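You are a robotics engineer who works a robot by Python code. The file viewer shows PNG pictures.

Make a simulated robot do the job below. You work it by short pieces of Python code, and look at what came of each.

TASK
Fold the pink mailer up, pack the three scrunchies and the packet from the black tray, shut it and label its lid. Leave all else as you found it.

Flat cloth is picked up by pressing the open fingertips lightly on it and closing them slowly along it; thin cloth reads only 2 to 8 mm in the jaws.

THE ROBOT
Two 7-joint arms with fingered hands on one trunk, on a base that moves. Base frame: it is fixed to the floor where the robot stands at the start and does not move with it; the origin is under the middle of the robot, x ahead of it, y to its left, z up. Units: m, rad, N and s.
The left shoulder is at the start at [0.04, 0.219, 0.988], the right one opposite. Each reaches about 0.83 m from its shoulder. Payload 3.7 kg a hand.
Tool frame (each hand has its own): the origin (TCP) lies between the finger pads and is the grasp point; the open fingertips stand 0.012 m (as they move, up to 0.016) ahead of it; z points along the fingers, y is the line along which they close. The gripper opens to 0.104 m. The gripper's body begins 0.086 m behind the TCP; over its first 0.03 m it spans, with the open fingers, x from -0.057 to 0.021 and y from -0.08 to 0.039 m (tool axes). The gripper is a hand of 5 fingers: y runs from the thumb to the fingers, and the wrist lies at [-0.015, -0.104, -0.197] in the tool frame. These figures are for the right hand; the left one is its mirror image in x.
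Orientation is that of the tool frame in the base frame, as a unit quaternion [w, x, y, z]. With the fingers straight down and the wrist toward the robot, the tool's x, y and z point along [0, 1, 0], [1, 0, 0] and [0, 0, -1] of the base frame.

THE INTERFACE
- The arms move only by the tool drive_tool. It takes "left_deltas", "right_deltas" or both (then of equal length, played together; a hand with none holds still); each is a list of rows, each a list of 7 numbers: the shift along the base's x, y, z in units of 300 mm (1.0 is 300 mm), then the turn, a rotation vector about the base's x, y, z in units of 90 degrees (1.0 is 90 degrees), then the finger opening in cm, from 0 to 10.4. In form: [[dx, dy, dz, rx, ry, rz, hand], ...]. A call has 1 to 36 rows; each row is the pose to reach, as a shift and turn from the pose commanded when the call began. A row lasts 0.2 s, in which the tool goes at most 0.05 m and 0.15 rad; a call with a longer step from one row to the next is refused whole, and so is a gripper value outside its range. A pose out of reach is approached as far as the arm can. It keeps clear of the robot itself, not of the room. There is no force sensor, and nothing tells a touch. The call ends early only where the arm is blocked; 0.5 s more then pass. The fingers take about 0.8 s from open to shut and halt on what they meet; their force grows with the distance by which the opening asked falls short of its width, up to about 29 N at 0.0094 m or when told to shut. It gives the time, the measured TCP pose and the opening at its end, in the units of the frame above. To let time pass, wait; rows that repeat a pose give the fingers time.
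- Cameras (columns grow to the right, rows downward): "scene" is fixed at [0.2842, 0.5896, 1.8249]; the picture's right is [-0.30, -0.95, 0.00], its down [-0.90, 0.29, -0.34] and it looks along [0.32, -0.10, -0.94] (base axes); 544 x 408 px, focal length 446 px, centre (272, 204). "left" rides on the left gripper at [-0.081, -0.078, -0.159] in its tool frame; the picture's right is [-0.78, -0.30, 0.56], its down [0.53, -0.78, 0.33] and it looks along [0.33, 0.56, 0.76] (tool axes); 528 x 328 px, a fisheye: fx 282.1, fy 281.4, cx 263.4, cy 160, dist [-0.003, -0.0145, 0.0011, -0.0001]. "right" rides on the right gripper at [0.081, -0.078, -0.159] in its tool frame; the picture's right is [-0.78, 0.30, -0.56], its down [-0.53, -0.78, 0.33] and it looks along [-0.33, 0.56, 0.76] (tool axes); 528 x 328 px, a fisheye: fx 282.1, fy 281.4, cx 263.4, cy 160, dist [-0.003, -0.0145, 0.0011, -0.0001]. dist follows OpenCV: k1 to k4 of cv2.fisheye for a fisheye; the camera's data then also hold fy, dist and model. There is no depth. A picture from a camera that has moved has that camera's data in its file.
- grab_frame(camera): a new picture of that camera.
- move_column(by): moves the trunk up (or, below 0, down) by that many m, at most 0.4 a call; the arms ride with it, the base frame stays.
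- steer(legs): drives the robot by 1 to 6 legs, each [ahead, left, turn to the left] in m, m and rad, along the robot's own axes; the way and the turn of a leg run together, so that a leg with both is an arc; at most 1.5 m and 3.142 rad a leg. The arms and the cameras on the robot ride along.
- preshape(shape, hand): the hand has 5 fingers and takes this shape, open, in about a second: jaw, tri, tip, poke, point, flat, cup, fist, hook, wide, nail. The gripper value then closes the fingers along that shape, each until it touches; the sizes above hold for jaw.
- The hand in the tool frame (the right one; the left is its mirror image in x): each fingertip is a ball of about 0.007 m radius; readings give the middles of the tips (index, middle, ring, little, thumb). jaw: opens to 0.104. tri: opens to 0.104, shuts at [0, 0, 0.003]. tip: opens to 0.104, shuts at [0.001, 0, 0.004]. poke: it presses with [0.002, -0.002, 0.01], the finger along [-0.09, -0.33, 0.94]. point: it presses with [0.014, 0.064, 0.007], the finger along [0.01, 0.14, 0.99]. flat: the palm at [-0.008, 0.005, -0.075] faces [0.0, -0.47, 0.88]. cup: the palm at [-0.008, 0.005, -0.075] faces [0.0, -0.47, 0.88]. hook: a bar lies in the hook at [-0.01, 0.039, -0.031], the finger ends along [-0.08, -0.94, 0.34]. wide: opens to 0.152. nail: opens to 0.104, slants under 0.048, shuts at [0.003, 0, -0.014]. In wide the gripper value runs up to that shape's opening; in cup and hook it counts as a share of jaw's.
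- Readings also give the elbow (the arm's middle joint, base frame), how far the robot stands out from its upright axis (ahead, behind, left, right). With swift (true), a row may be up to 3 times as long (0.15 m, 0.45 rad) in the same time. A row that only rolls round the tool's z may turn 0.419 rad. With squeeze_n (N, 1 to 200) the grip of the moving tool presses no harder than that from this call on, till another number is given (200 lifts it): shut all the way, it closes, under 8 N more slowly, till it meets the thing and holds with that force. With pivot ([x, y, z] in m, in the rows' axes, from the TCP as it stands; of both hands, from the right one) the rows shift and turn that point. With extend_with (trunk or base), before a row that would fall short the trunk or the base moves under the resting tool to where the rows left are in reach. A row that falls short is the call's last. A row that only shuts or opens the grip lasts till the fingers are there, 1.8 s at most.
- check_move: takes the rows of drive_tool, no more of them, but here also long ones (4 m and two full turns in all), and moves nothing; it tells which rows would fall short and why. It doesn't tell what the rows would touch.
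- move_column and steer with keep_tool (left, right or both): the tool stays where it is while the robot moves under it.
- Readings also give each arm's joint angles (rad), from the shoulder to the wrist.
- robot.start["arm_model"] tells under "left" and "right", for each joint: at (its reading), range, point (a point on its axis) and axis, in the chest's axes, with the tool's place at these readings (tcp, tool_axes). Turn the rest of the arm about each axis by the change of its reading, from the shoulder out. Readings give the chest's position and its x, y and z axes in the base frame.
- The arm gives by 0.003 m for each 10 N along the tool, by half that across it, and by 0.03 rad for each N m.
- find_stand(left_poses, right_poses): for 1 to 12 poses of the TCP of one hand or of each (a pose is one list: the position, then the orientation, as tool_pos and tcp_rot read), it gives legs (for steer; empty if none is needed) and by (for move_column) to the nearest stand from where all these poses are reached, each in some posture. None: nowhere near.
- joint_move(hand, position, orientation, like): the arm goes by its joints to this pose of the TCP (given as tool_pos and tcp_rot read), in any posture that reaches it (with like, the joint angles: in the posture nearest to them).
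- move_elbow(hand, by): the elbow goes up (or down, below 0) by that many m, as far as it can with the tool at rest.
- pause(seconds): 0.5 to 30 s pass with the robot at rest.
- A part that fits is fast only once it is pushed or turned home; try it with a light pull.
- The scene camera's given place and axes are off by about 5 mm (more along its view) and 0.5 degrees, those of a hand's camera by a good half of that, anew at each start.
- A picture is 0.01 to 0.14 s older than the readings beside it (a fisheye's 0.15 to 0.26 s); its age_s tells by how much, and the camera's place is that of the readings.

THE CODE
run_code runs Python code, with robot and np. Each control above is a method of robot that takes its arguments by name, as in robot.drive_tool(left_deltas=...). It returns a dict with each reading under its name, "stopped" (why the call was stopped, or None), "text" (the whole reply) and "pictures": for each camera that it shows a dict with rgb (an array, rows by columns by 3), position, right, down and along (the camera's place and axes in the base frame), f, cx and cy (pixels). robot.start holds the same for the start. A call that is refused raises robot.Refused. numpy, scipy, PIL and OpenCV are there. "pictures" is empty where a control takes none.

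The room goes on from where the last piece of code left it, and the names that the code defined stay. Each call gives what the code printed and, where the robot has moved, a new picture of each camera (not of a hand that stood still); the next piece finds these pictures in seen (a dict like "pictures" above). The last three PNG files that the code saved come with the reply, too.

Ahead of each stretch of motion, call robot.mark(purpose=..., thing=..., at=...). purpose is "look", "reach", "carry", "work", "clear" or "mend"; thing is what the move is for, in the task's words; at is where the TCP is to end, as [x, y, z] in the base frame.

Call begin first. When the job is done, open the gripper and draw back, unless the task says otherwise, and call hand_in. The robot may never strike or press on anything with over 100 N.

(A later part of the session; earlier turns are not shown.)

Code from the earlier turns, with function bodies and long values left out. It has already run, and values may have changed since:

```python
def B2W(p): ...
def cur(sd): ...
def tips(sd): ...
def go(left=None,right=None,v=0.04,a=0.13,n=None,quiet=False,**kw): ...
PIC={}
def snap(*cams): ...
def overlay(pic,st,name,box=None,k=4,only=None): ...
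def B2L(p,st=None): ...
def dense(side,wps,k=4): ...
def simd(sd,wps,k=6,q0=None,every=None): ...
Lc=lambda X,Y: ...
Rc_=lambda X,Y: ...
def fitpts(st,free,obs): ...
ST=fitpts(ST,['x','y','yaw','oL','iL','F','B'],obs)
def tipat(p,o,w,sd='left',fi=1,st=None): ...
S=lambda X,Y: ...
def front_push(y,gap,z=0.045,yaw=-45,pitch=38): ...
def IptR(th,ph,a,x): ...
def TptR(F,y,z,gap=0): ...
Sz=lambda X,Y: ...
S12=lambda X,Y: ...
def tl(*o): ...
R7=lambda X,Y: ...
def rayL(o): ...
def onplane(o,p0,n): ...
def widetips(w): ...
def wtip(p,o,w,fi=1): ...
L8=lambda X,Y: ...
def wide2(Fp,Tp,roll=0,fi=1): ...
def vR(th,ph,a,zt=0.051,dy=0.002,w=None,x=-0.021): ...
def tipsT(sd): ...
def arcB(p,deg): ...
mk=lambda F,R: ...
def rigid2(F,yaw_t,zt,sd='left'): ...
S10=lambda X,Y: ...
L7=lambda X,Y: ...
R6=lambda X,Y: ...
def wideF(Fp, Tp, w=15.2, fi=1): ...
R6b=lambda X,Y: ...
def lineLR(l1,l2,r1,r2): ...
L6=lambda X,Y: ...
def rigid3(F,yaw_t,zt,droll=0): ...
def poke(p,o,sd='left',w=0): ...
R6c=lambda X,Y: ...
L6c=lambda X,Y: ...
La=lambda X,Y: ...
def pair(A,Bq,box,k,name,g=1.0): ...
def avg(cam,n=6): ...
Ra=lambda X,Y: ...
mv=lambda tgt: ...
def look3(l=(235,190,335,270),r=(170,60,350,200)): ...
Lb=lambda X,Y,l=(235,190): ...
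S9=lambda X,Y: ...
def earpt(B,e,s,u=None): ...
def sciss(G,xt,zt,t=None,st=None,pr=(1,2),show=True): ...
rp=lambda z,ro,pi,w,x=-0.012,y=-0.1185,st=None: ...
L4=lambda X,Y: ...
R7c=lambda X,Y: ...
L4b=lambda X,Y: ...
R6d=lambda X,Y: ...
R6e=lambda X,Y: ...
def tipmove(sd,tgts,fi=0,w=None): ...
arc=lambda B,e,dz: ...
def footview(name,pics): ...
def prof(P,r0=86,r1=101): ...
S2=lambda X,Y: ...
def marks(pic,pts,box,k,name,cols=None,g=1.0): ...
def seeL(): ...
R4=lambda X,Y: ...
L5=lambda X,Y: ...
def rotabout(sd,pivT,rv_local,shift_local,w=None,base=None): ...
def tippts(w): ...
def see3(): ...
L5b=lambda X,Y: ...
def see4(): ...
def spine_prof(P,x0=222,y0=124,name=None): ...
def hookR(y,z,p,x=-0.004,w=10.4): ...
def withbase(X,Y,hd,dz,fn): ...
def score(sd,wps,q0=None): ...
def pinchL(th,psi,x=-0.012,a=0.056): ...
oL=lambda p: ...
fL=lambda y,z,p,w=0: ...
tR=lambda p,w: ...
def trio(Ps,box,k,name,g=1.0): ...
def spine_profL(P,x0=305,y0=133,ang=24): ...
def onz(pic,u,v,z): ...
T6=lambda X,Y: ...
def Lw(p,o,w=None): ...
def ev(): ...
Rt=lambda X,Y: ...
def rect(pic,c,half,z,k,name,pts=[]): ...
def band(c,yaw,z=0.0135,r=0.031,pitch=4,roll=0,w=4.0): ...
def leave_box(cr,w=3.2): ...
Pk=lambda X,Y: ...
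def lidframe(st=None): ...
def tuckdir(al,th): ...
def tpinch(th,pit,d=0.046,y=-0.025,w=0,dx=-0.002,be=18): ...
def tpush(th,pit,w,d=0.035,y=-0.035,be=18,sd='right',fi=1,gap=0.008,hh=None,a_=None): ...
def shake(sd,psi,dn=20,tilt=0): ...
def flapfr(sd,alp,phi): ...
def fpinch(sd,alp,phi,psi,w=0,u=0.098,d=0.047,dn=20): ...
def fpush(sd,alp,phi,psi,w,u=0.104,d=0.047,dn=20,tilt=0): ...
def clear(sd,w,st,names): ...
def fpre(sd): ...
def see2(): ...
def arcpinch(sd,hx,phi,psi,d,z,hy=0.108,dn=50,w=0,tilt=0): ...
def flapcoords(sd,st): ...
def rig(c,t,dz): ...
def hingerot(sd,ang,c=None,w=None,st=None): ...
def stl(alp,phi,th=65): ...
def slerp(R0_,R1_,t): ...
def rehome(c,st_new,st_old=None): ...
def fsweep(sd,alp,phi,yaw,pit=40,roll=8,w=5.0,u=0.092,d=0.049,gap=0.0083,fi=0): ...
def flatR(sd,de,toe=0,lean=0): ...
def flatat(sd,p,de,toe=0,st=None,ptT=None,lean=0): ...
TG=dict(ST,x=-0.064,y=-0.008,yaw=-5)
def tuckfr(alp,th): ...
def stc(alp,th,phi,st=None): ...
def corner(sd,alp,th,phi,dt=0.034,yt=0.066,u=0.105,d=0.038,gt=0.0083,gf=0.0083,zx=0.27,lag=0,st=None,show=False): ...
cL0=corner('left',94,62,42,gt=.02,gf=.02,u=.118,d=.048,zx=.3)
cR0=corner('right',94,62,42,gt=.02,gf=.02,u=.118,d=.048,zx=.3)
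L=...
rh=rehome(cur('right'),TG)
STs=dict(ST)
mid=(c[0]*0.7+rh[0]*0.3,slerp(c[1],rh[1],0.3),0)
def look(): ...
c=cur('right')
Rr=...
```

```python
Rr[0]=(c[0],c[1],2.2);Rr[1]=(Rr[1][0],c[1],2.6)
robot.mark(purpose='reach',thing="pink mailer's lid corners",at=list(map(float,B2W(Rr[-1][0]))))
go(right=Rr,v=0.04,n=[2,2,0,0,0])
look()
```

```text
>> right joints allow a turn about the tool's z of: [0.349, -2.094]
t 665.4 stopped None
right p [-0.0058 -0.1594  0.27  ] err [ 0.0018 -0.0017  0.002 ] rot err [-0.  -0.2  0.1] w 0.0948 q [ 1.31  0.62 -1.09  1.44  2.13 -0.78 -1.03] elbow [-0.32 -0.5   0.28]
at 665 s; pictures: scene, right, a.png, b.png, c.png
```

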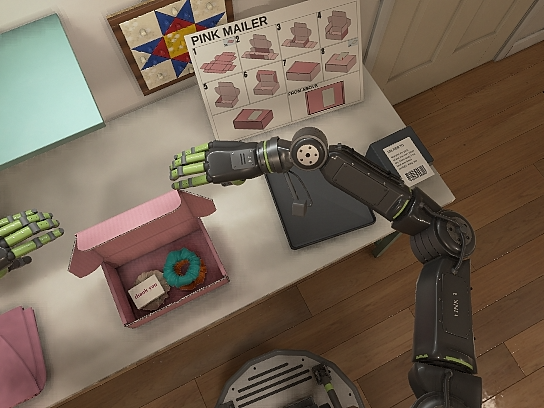

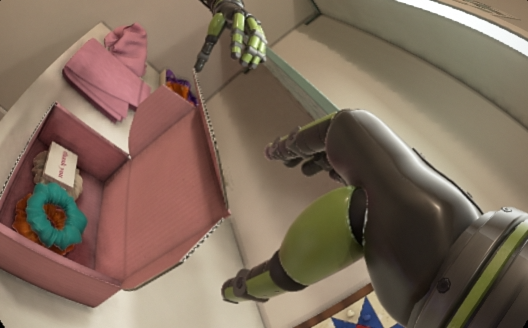

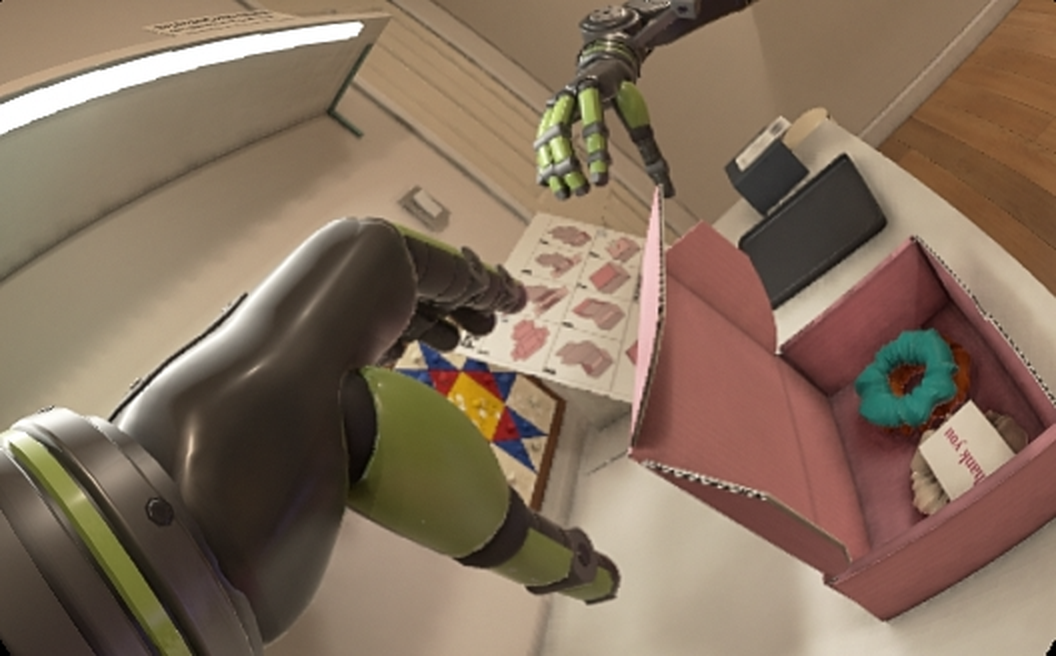

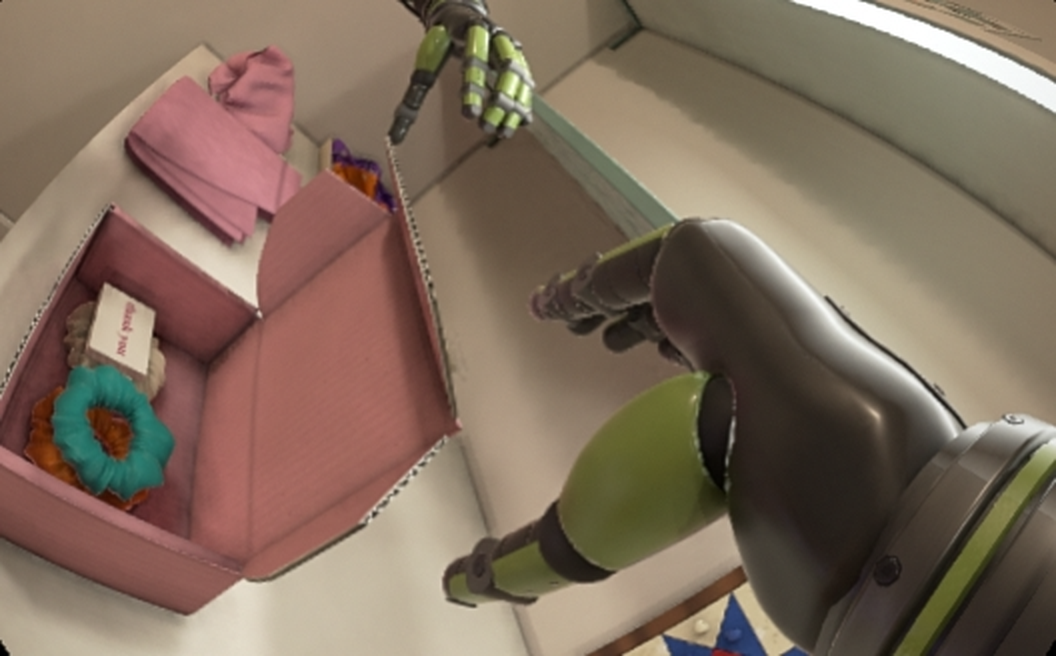

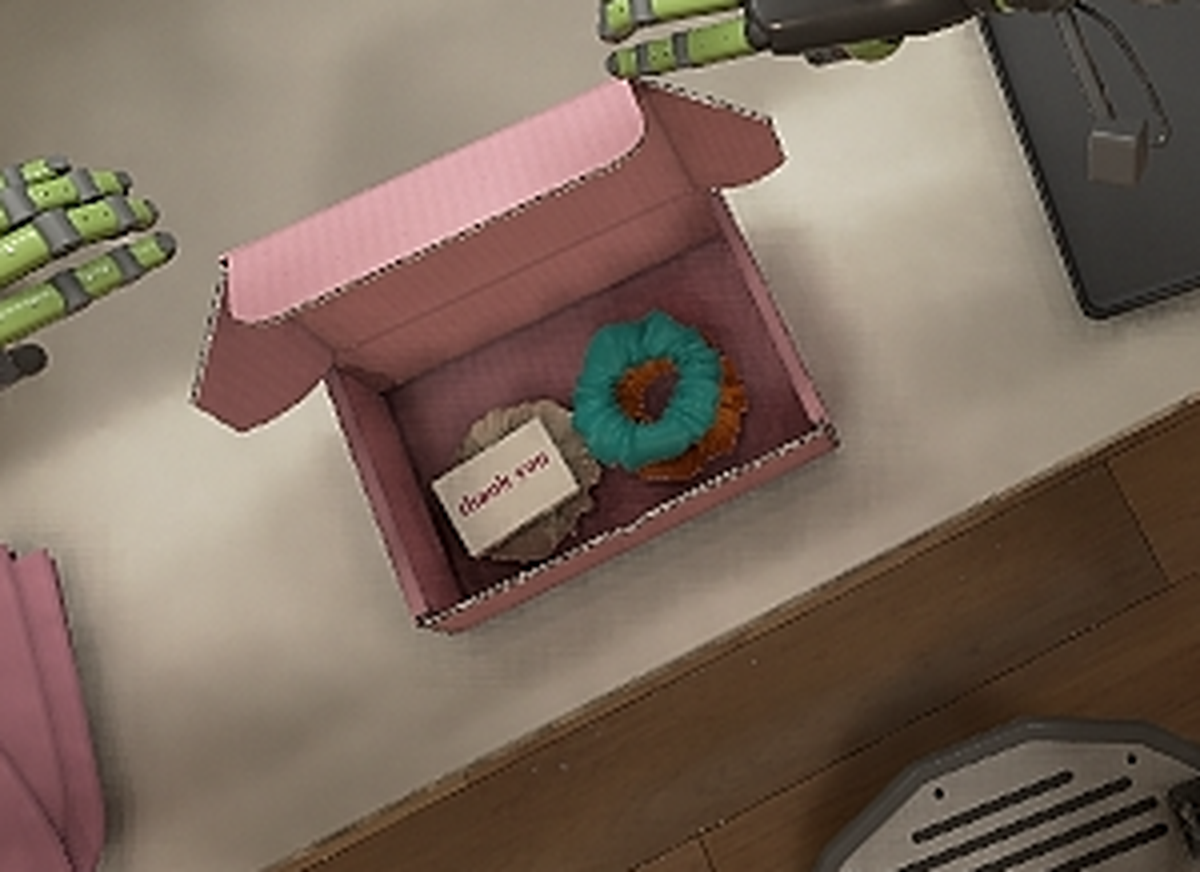

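```python
obs=[(*S(226,258),'lid',2),(*S(637,80),'lid',3),(*S(331,365),'lid',1),(*S(714,190),'lid',0),(*S(243,431),'dL',3),(*S(193,401),'dL',4),(*S(785,160),'dR',3),(*S(771,121),'dR',4),(*S(418,622),'oL',3),(*S(834,427),'oR',3),(*S(450,633),'base',3),(*S(838,445),'base',0),
(*Lc(632,455),'lid',2),(*Lc(850,562),'lid',1),(*Lc(780,350),'lid',0),(*Lc(700,221),'dR',4),(*Lc(884,619),'base',2),(*Lc(914,238),'oR',3),(*Lc(770,495),'dL',4),
(*Rc_(458,428),'lid',3),(*Rc_(245,570),'lid',0),(*Rc_(259,314),'lid',1),(*Rc_(188,613),'base',1),(*Rc_(111,206),'oL',3),(*Rc_(327,168),'dL',4),(*Rc_(365,522),'dR',4)]
s2=fitpts(ST,['x','y','yaw','B','lid','dL','dR','z'],obs)
s3=fitpts(ST,['x','y','yaw','B','lid','dL','dR'],obs[12:])
overlay(PIC['left'],s2,'a.png',(264,60,528,328),4);overlay(PIC['right'],s2,'b.png',(0,50,290,328),4);overlay(PIC['scene'],s2,'c.png',(50,170,250,340),6)
```

```text
{'x': -0.0755, 'y': -0.0053, 'yaw': 0.1699, 'B': 90.1616, 'lid': -8.2106, 'dL': 48.4087, 'dR': 36.9139, 'z': 0.0033} res [ 0.5  0.5 -0.2 -1.8  4.7 -0.3 -3.   1.9  0.1  2.2  0.6  1.7  1.9  0.3  0.9 -1.   2.1  0.4 -0.8 -1.3  4.3  0.3  1.4  0.1 -1.1 -0.1 -9.   1.6  0.5
  3.8 -0.4 -0.4  0.4  0.1 -2.  -0.3 -2.7 -0.  -0.5 -0.5 -1.2 -8.6 -1.9  3.  -0.  -0.6  0.7  0.  -0.4 -0.4 -0.8  0.1]
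{'x': -0.0757, 'y': -0.007, 'yaw': 0.9761, 'B': 90.5342, 'lid': -9.745, 'dL': 48.7076, 'dR': 39.8809} res [ 1.1  2.3 -6.2  1.4  1.1  5.   0.1  1.4  2.4 -0.1 -2.3  1.  -0.4  0.  -0.7  3.6 -1.9 -6.8 -4.1  3.7 -0.   0.9 -1.7  1.7 -1.7  0.9 -1.6  0.8]
at 665 s; pictures: a.png, b.png, c.png
```

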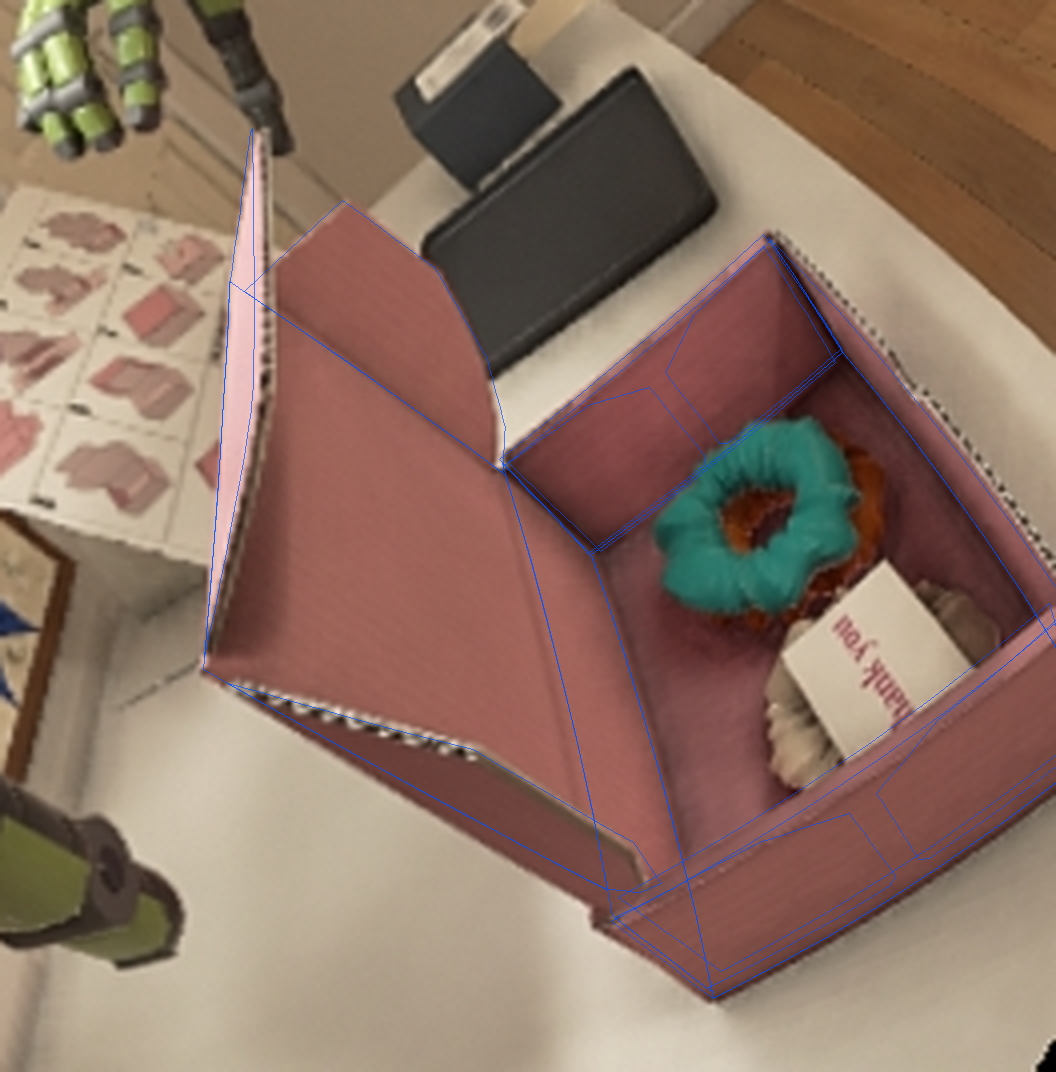

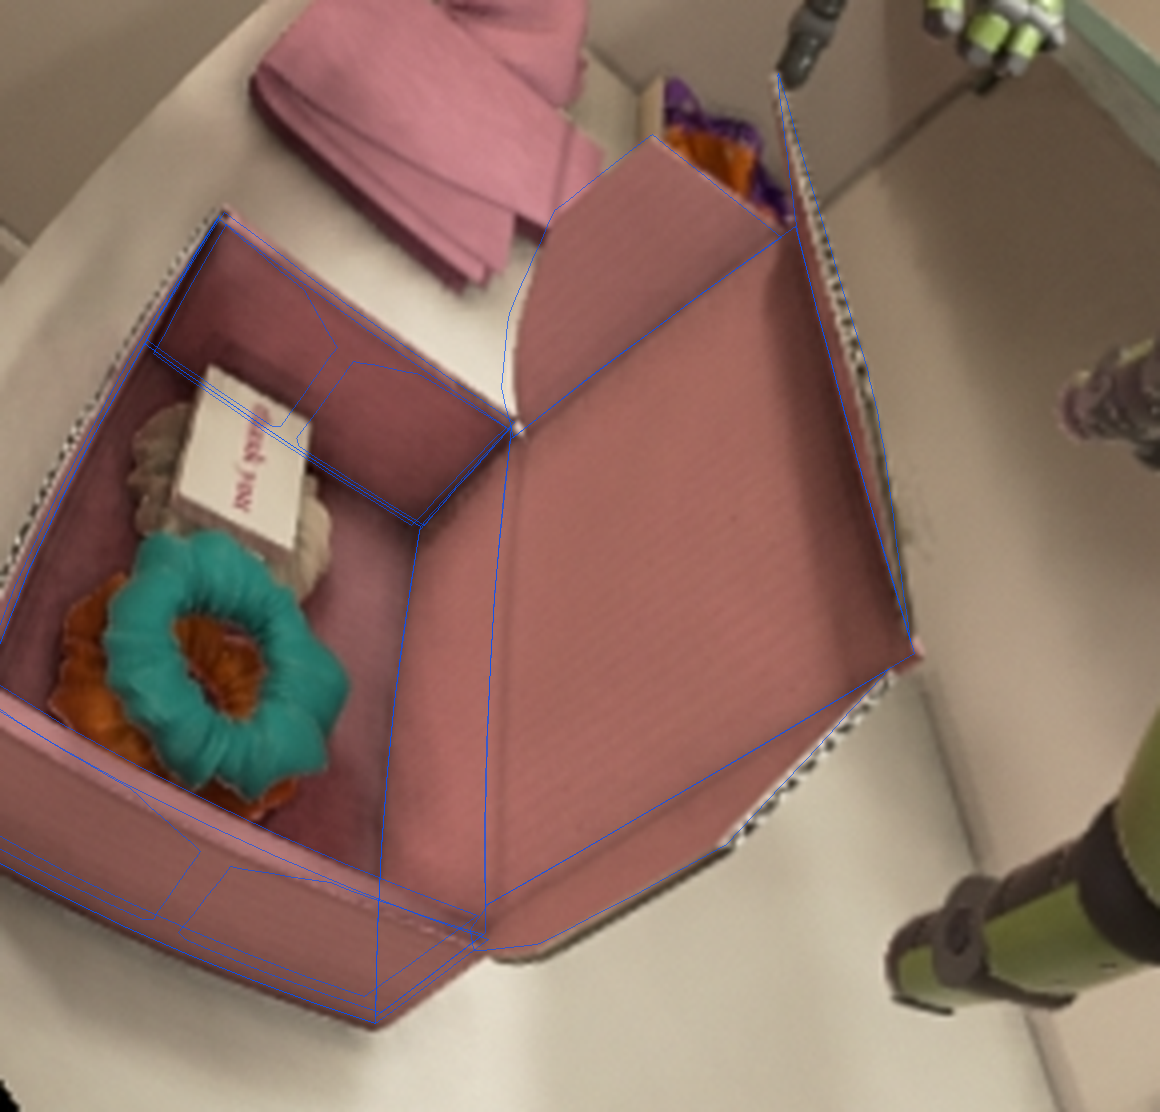

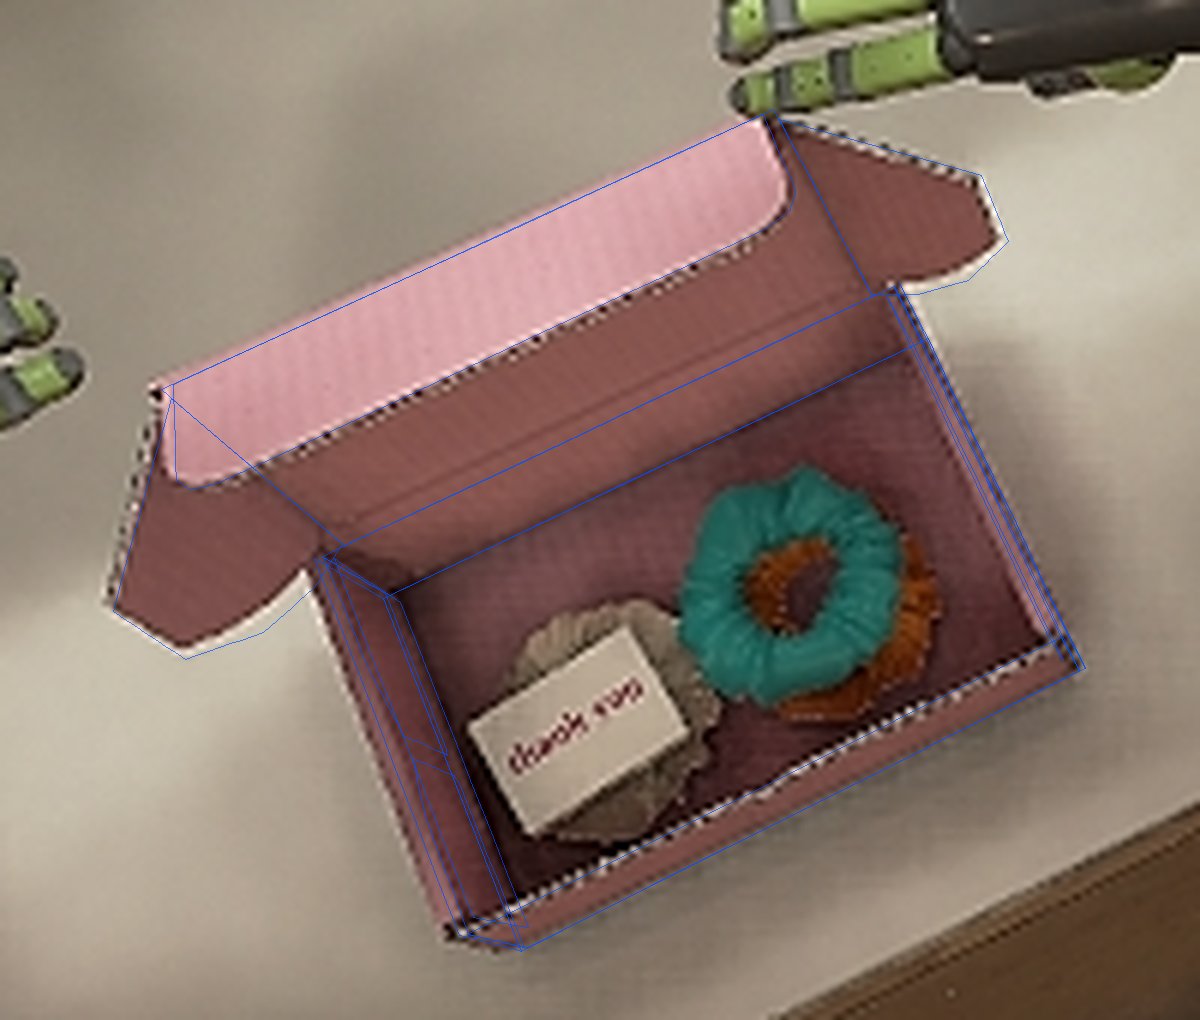

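```python
ST.update(x=-0.0755,y=-0.006,yaw=0.5,B=87,lid=-3.5,dL=48.4,dR=38,z=0.002);H2=np.array([0.081,0,0.079])
def cg(a,t,fL,fR=None,**k): 
    return {'left':corner('left',a,t,fL,**k),'right':corner('right',a,t,fL if fR is None else fR,**k)}
G=[cg(96,62,46,40,gt=.018,gf=.02,u=.118,d=.048,zx=.3),cg(96,80,46,40,gf=.018,u=.109,d=.05,zx=.3),cg(95,97,47,42,d=.05,zx=.3),cg(93,98,70,d=.042,zx=.3),cg(91,100,98,zx=.33),cg(70,100,98,zx=.33),cg(55,100,98,zx=.33),cg(42,98,98,zx=.33,lag=6)]
for sd in ('left','right'):
    simd(sd,[g[sd] for g in G]);print([round(g[sd][2],1) for g in G])
    print(clear(sd,G[0][sd],ST,['lid','tuck','dL','dR']))
```

```text
left [0.001 0.108 0.233] [ 1.01  1.02 -0.76  1.39  2.33 -1.08 -1.28] e 0.0 elb [-0.33  0.37  0.26] wr [-0.05  0.3   0.33]
left [-0.007  0.107  0.221] [ 1.01  1.02 -0.77  1.4   2.3  -1.13 -1.34] e 0.0 elb [-0.33  0.37  0.26] wr [-0.05  0.3   0.33]
left [-0.015  0.103  0.214] [ 0.98  1.06 -0.77  1.48  2.29 -1.05 -1.3 ] e 0.0 elb [-0.34  0.38  0.26] wr [-0.06  0.29  0.32]
left [-0.022  0.095  0.213] [ 0.86  1.1  -0.72  1.57  2.38 -0.91 -1.32] e 0.0 elb [-0.36  0.39  0.25] wr [-0.08  0.29  0.3 ]
left [-0.028  0.086  0.211] [ 0.66  1.1  -0.6   1.64  2.55 -0.77 -1.45] e 0.0 elb [-0.38  0.39  0.23] wr [-0.1   0.29  0.26]
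left [-0.073  0.085  0.19 ] [ 0.19  1.08 -0.24  1.82  2.68 -0.73 -1.99] e 0.0 elb [-0.44  0.4   0.2 ] wr [-0.16  0.29  0.21]
left [-0.099  0.085  0.166] [-0.03  0.93 -0.07  1.84  2.66 -0.84 -2.34] e 0.0 elb [-0.47  0.38  0.15] wr [-0.19  0.29  0.17]
left [-0.117  0.085  0.141] [-0.07  0.84 -0.04  1.78  2.63 -1.   -2.55] e 0.0 elb [-0.48  0.36  0.13] wr [-0.2   0.29  0.13]
[9.5, 9.0, 8.1, 6.5, 5.0, 5.0, 5.0, 5.1]
{'lid': (0.031, 7), 'tuck': (0.012, 0), 'dL': (0.015, 28), 'dR': (0.173, 0)}
right [ 0.006 -0.119  0.233] [ 1.28  0.45 -1.09  1.25  2.18 -0.88 -1.19] e 0.0 elb [-0.29 -0.46  0.27] wr [-0.04 -0.32  0.33]
right [-0.002 -0.119  0.221] [ 1.28  0.44 -1.1   1.25  2.16 -0.93 -1.25] e 0.0 elb [-0.29 -0.46  0.27] wr [-0.04 -0.31  0.33]
right [-0.011 -0.115  0.214] [ 1.28  0.48 -1.14  1.34  2.11 -0.85 -1.16] e 0.0 elb [-0.29 -0.47  0.27] wr [-0.05 -0.31  0.32]
right [-0.021 -0.106  0.213] [ 1.21  0.53 -1.13  1.47  2.1  -0.66 -1.06] e 0.0 elb [-0.31 -0.48  0.25] wr [-0.08 -0.3   0.3 ]
right [-0.027 -0.097  0.211] [ 1.05  0.54 -1.04  1.55  2.15 -0.53 -1.14] e 0.0 elb [-0.32 -0.48  0.21] wr [-0.1  -0.3   0.26]
right [-0.072 -0.097  0.19 ] [ 0.75  0.57 -0.86  1.76  2.12 -0.47 -1.59] e 0.0 elb [-0.38 -0.49  0.15] wr [-0.16 -0.3   0.21]
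right [-0.098 -0.097  0.166] [ 0.5   0.49 -0.69  1.8   2.15 -0.57 -2.03] e 0.0 elb [-0.42 -0.46  0.1 ] wr [-0.19 -0.3   0.17]
right [-0.115 -0.098  0.141] [ 0.38  0.44 -0.6   1.75  2.19 -0.74 -2.34] e 0.0 elb [-0.45 -0.45  0.08] wr [-0.19 -0.31  0.13]
[9.7, 9.3, 8.3, 6.5, 5.0, 5.0, 5.0, 5.1]
{'lid': (0.032, 7), 'tuck': (0.012, 0), 'dL': (0.173, 0), 'dR': (0.01, 29)}
at 665 s; pictures: none, as the robot has not moved
```

```python
def gg(gs,**k): return go(left=[g['left'] for g in gs],right=[g['right'] for g in gs],**k)
robot.mark(purpose='work',thing="pink mailer's lid (fold tuck and dust flaps in)",at=list(map(float,B2W(G[2]['right'][0]))))
gg(G[:2],v=[0.03,0.006],squeeze_n=20)
look();print(B2L(tips('left')).round(3));print(B2L(tips('right')).round(3))
```

```text
>> left joints allow a turn about the tool's z of: [1.92, -0.698]
>> right joints allow a turn about the tool's z of: [0.524, -1.396]
t 667.1 stopped None
left p [-0.0056  0.108   0.2206] err [ 0.0011  0.0009 -0.0004] rot err [-0.3 -0.2  0.2] w 0.0886 q [ 1.    1.01 -0.74  1.4   2.29 -1.14 -1.34] elbow [-0.33  0.37  0.26]
right p [-0.0007 -0.1204  0.2198] err [ 0.0016 -0.0016 -0.001 ] rot err [0.1 0.3 0.1] w 0.091 q [ 1.28  0.44 -1.1   1.23  2.17 -0.95 -1.27] elbow [-0.29 -0.46  0.27]
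[[0.067 0.067 0.244]
 [0.083 0.071 0.248]
 [0.098 0.076 0.253]
 [0.109 0.089 0.267]
 [0.07  0.148 0.193]]
[[ 0.068 -0.067  0.244]
 [ 0.085 -0.071  0.247]
 [ 0.099 -0.073  0.256]
 [ 0.11  -0.085  0.27 ]
 [ 0.075 -0.153  0.191]]
at 667 s; pictures: scene, right, left, a.png, b.png, c.png
```

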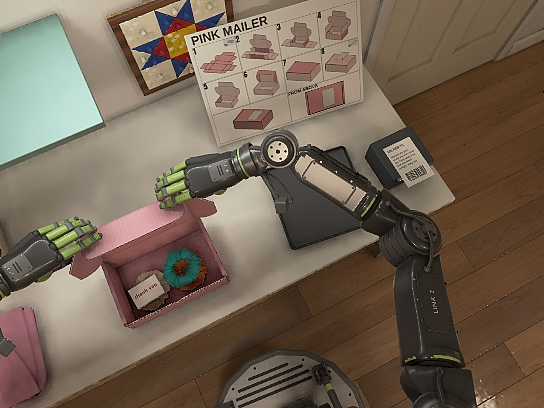

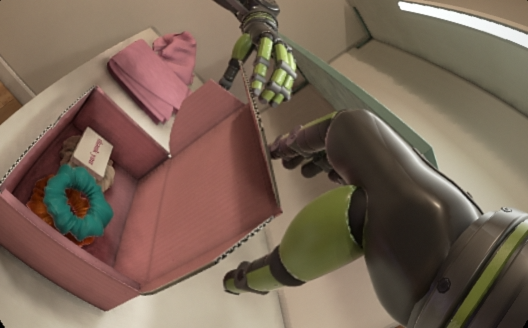

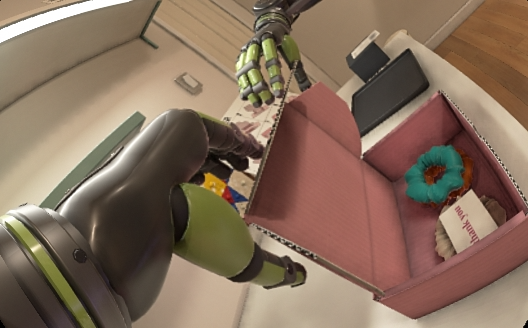

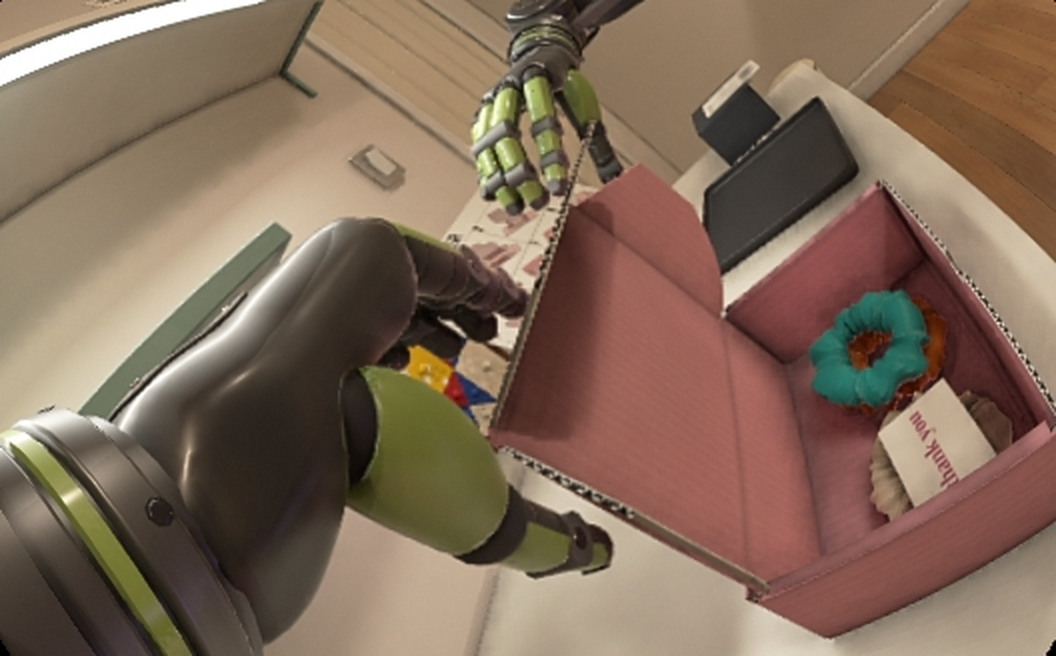

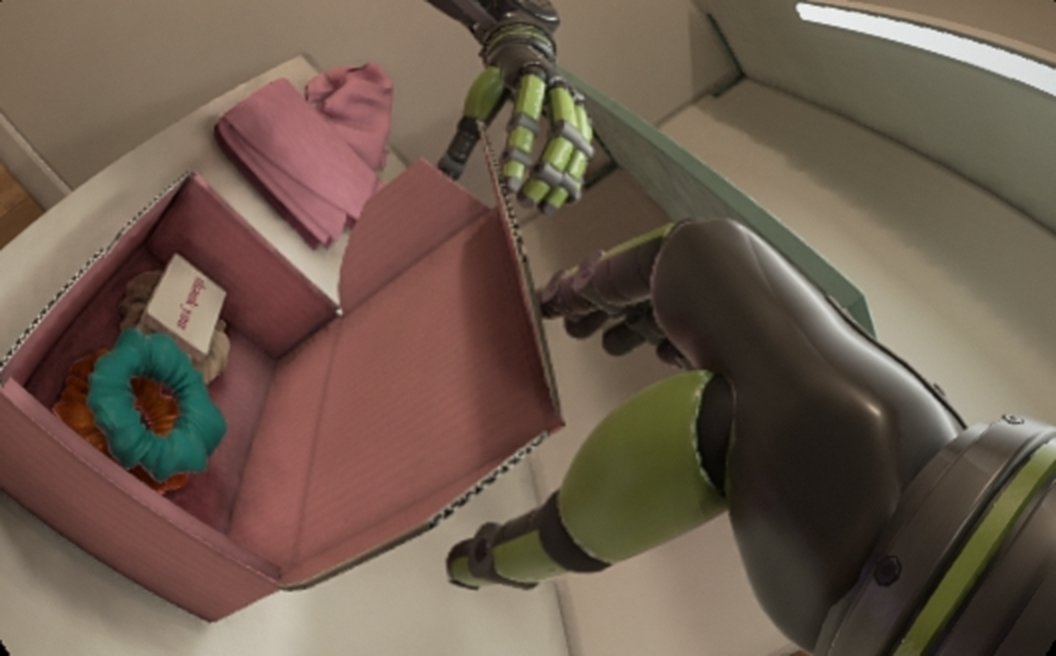

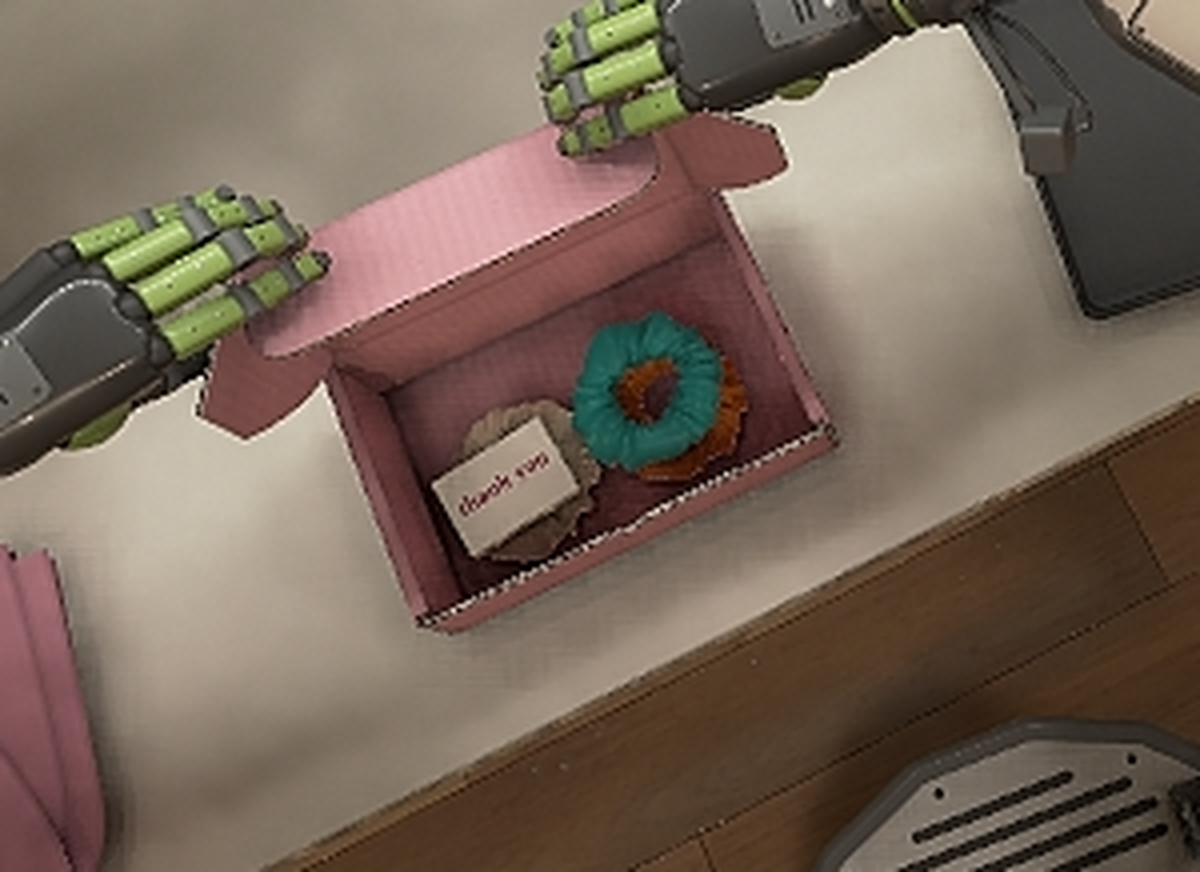

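```python
g=cg(94,98,60,58,d=.045,zx=.3)
gg([G[2],g],v=[0.006,0.004],a=0.06)
look();print(B2L(tips('left')).round(3));print(B2L(tips('right')).round(3))
```

```text
>> left joints allow a turn about the tool's z of: [2.269, -0.698]
>> right joints allow a turn about the tool's z of: [0.349, -2.094]
t 668.4 stopped None
left p [-0.0193  0.0998  0.2136] err [-0.0001  0.0015  0.    ] rot err [ 0.2 -0.  -0. ] w 0.078 q [ 0.92  1.09 -0.75  1.53  2.33 -0.97 -1.29] elbow [-0.35  0.38  0.26]
right p [-0.0165 -0.1117  0.2136] err [ 0.0003 -0.0019  0.    ] rot err [-0.  -0.1  0.2] w 0.0835 q [ 1.24  0.52 -1.13  1.42  2.1  -0.75 -1.09] elbow [-0.3  -0.48  0.26]
[[0.059 0.063 0.236]
 [0.074 0.069 0.238]
 [0.087 0.076 0.243]
 [0.099 0.087 0.257]
 [0.054 0.136 0.187]]
[[ 0.058 -0.063  0.236]
 [ 0.074 -0.068  0.239]
 [ 0.088 -0.077  0.245]
 [ 0.097 -0.088  0.256]
 [ 0.057 -0.138  0.186]]
at 669 s; pictures: scene, right, left, a.png, b.png, c.png
```

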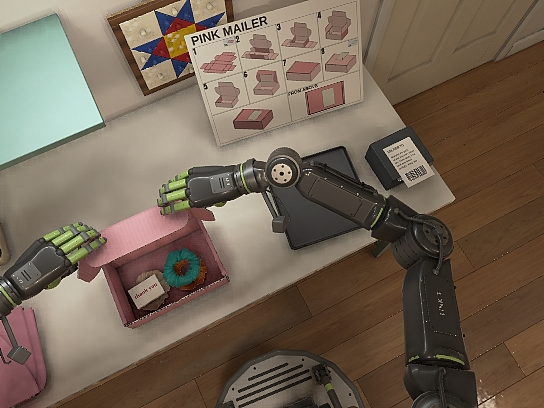

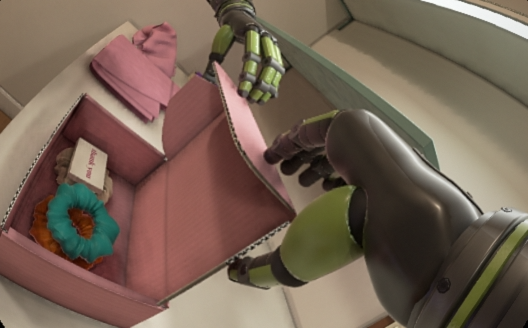

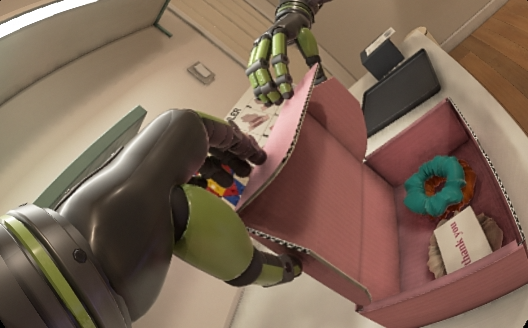

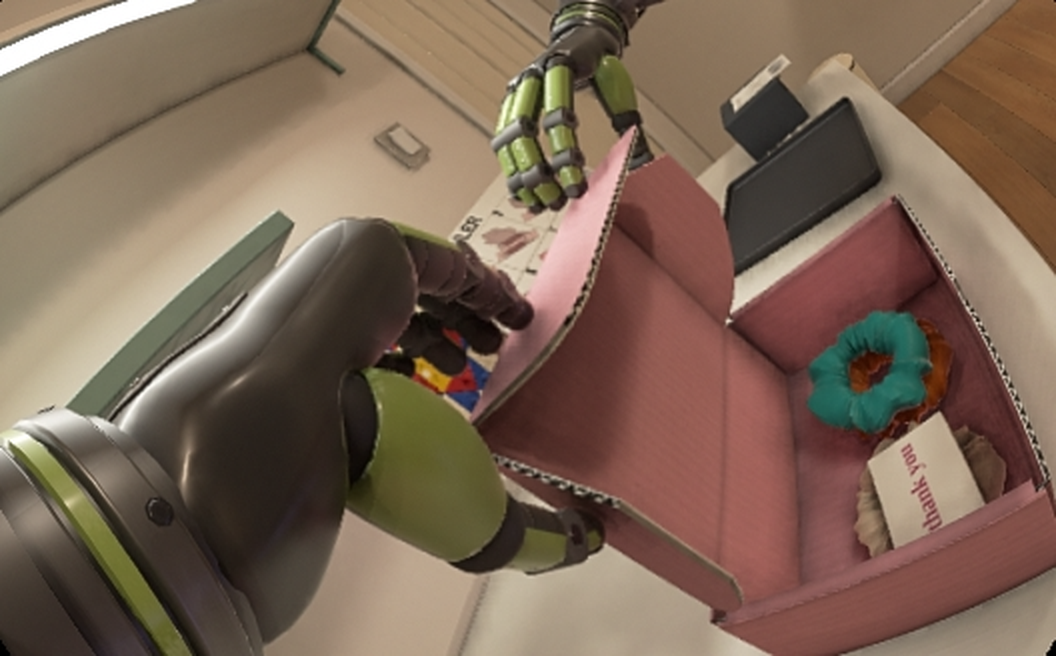

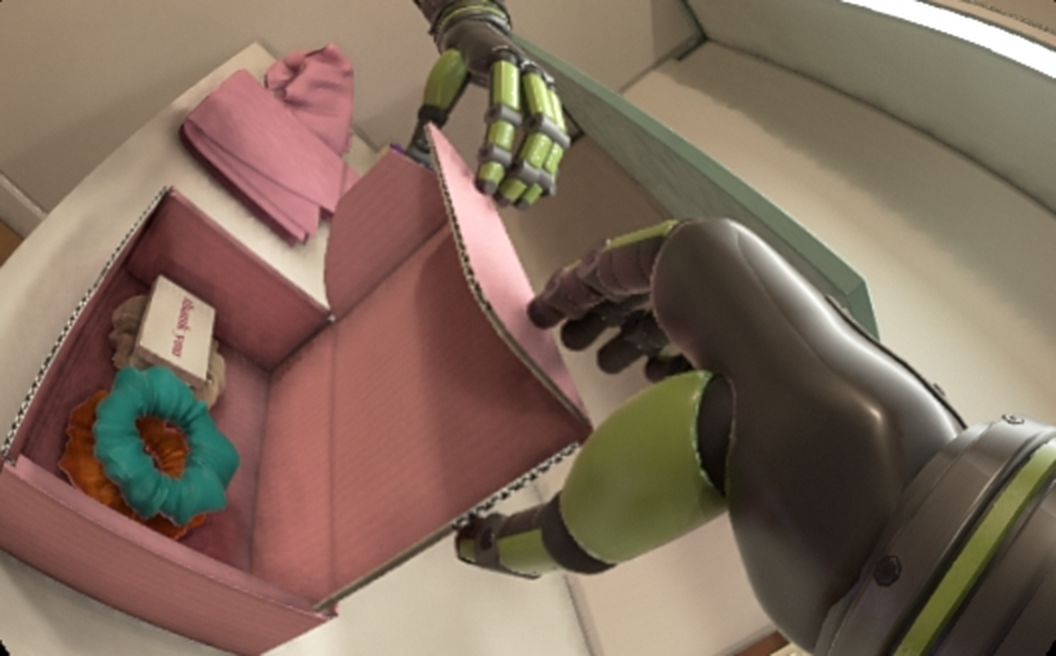

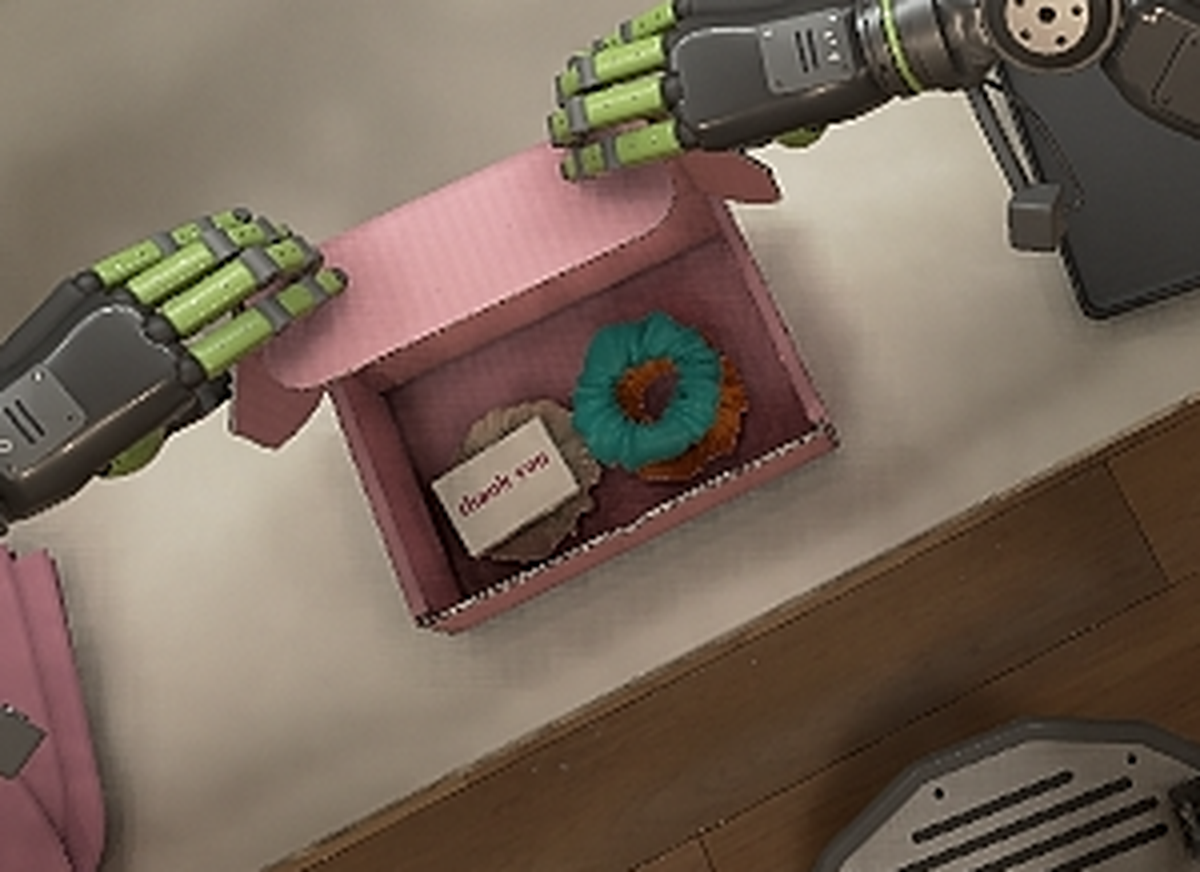

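```python
gg([cg(93,99,78,d=.041,zx=.31),G[4]],v=0.004,a=0.05)
look();print(B2L(tips('left')).round(3));print(B2L(tips('right')).round(3))
```

```text
>> left joints allow a turn about the tool's z of: [2.269, -0.698]
>> right joints allow a turn about the tool's z of: [0.349, -2.443]
t 670.3 stopped None
left p [-0.0267  0.0896  0.2122] err [0.0015 0.004  0.0012] rot err [-0.1 -0.   0.4] w 0.0516 q [ 0.66  1.1  -0.59  1.63  2.54 -0.77 -1.44] elbow [-0.38  0.39  0.23]
right p [-0.0258 -0.1004  0.2112] err [ 0.0008 -0.0036  0.0002] rot err [ 0.1 -0.  -0.1] w 0.0607 q [ 1.05  0.55 -1.03  1.54  2.17 -0.54 -1.16] elbow [-0.33 -0.48  0.21]
[[0.053 0.067 0.235]
 [0.066 0.075 0.236]
 [0.081 0.085 0.239]
 [0.089 0.098 0.251]
 [0.046 0.113 0.188]]
[[ 0.051 -0.065  0.237]
 [ 0.066 -0.071  0.239]
 [ 0.079 -0.081  0.242]
 [ 0.089 -0.095  0.252]
 [ 0.045 -0.116  0.182]]
at 671 s; pictures: scene, right, left, a.png, b.png, c.png
```

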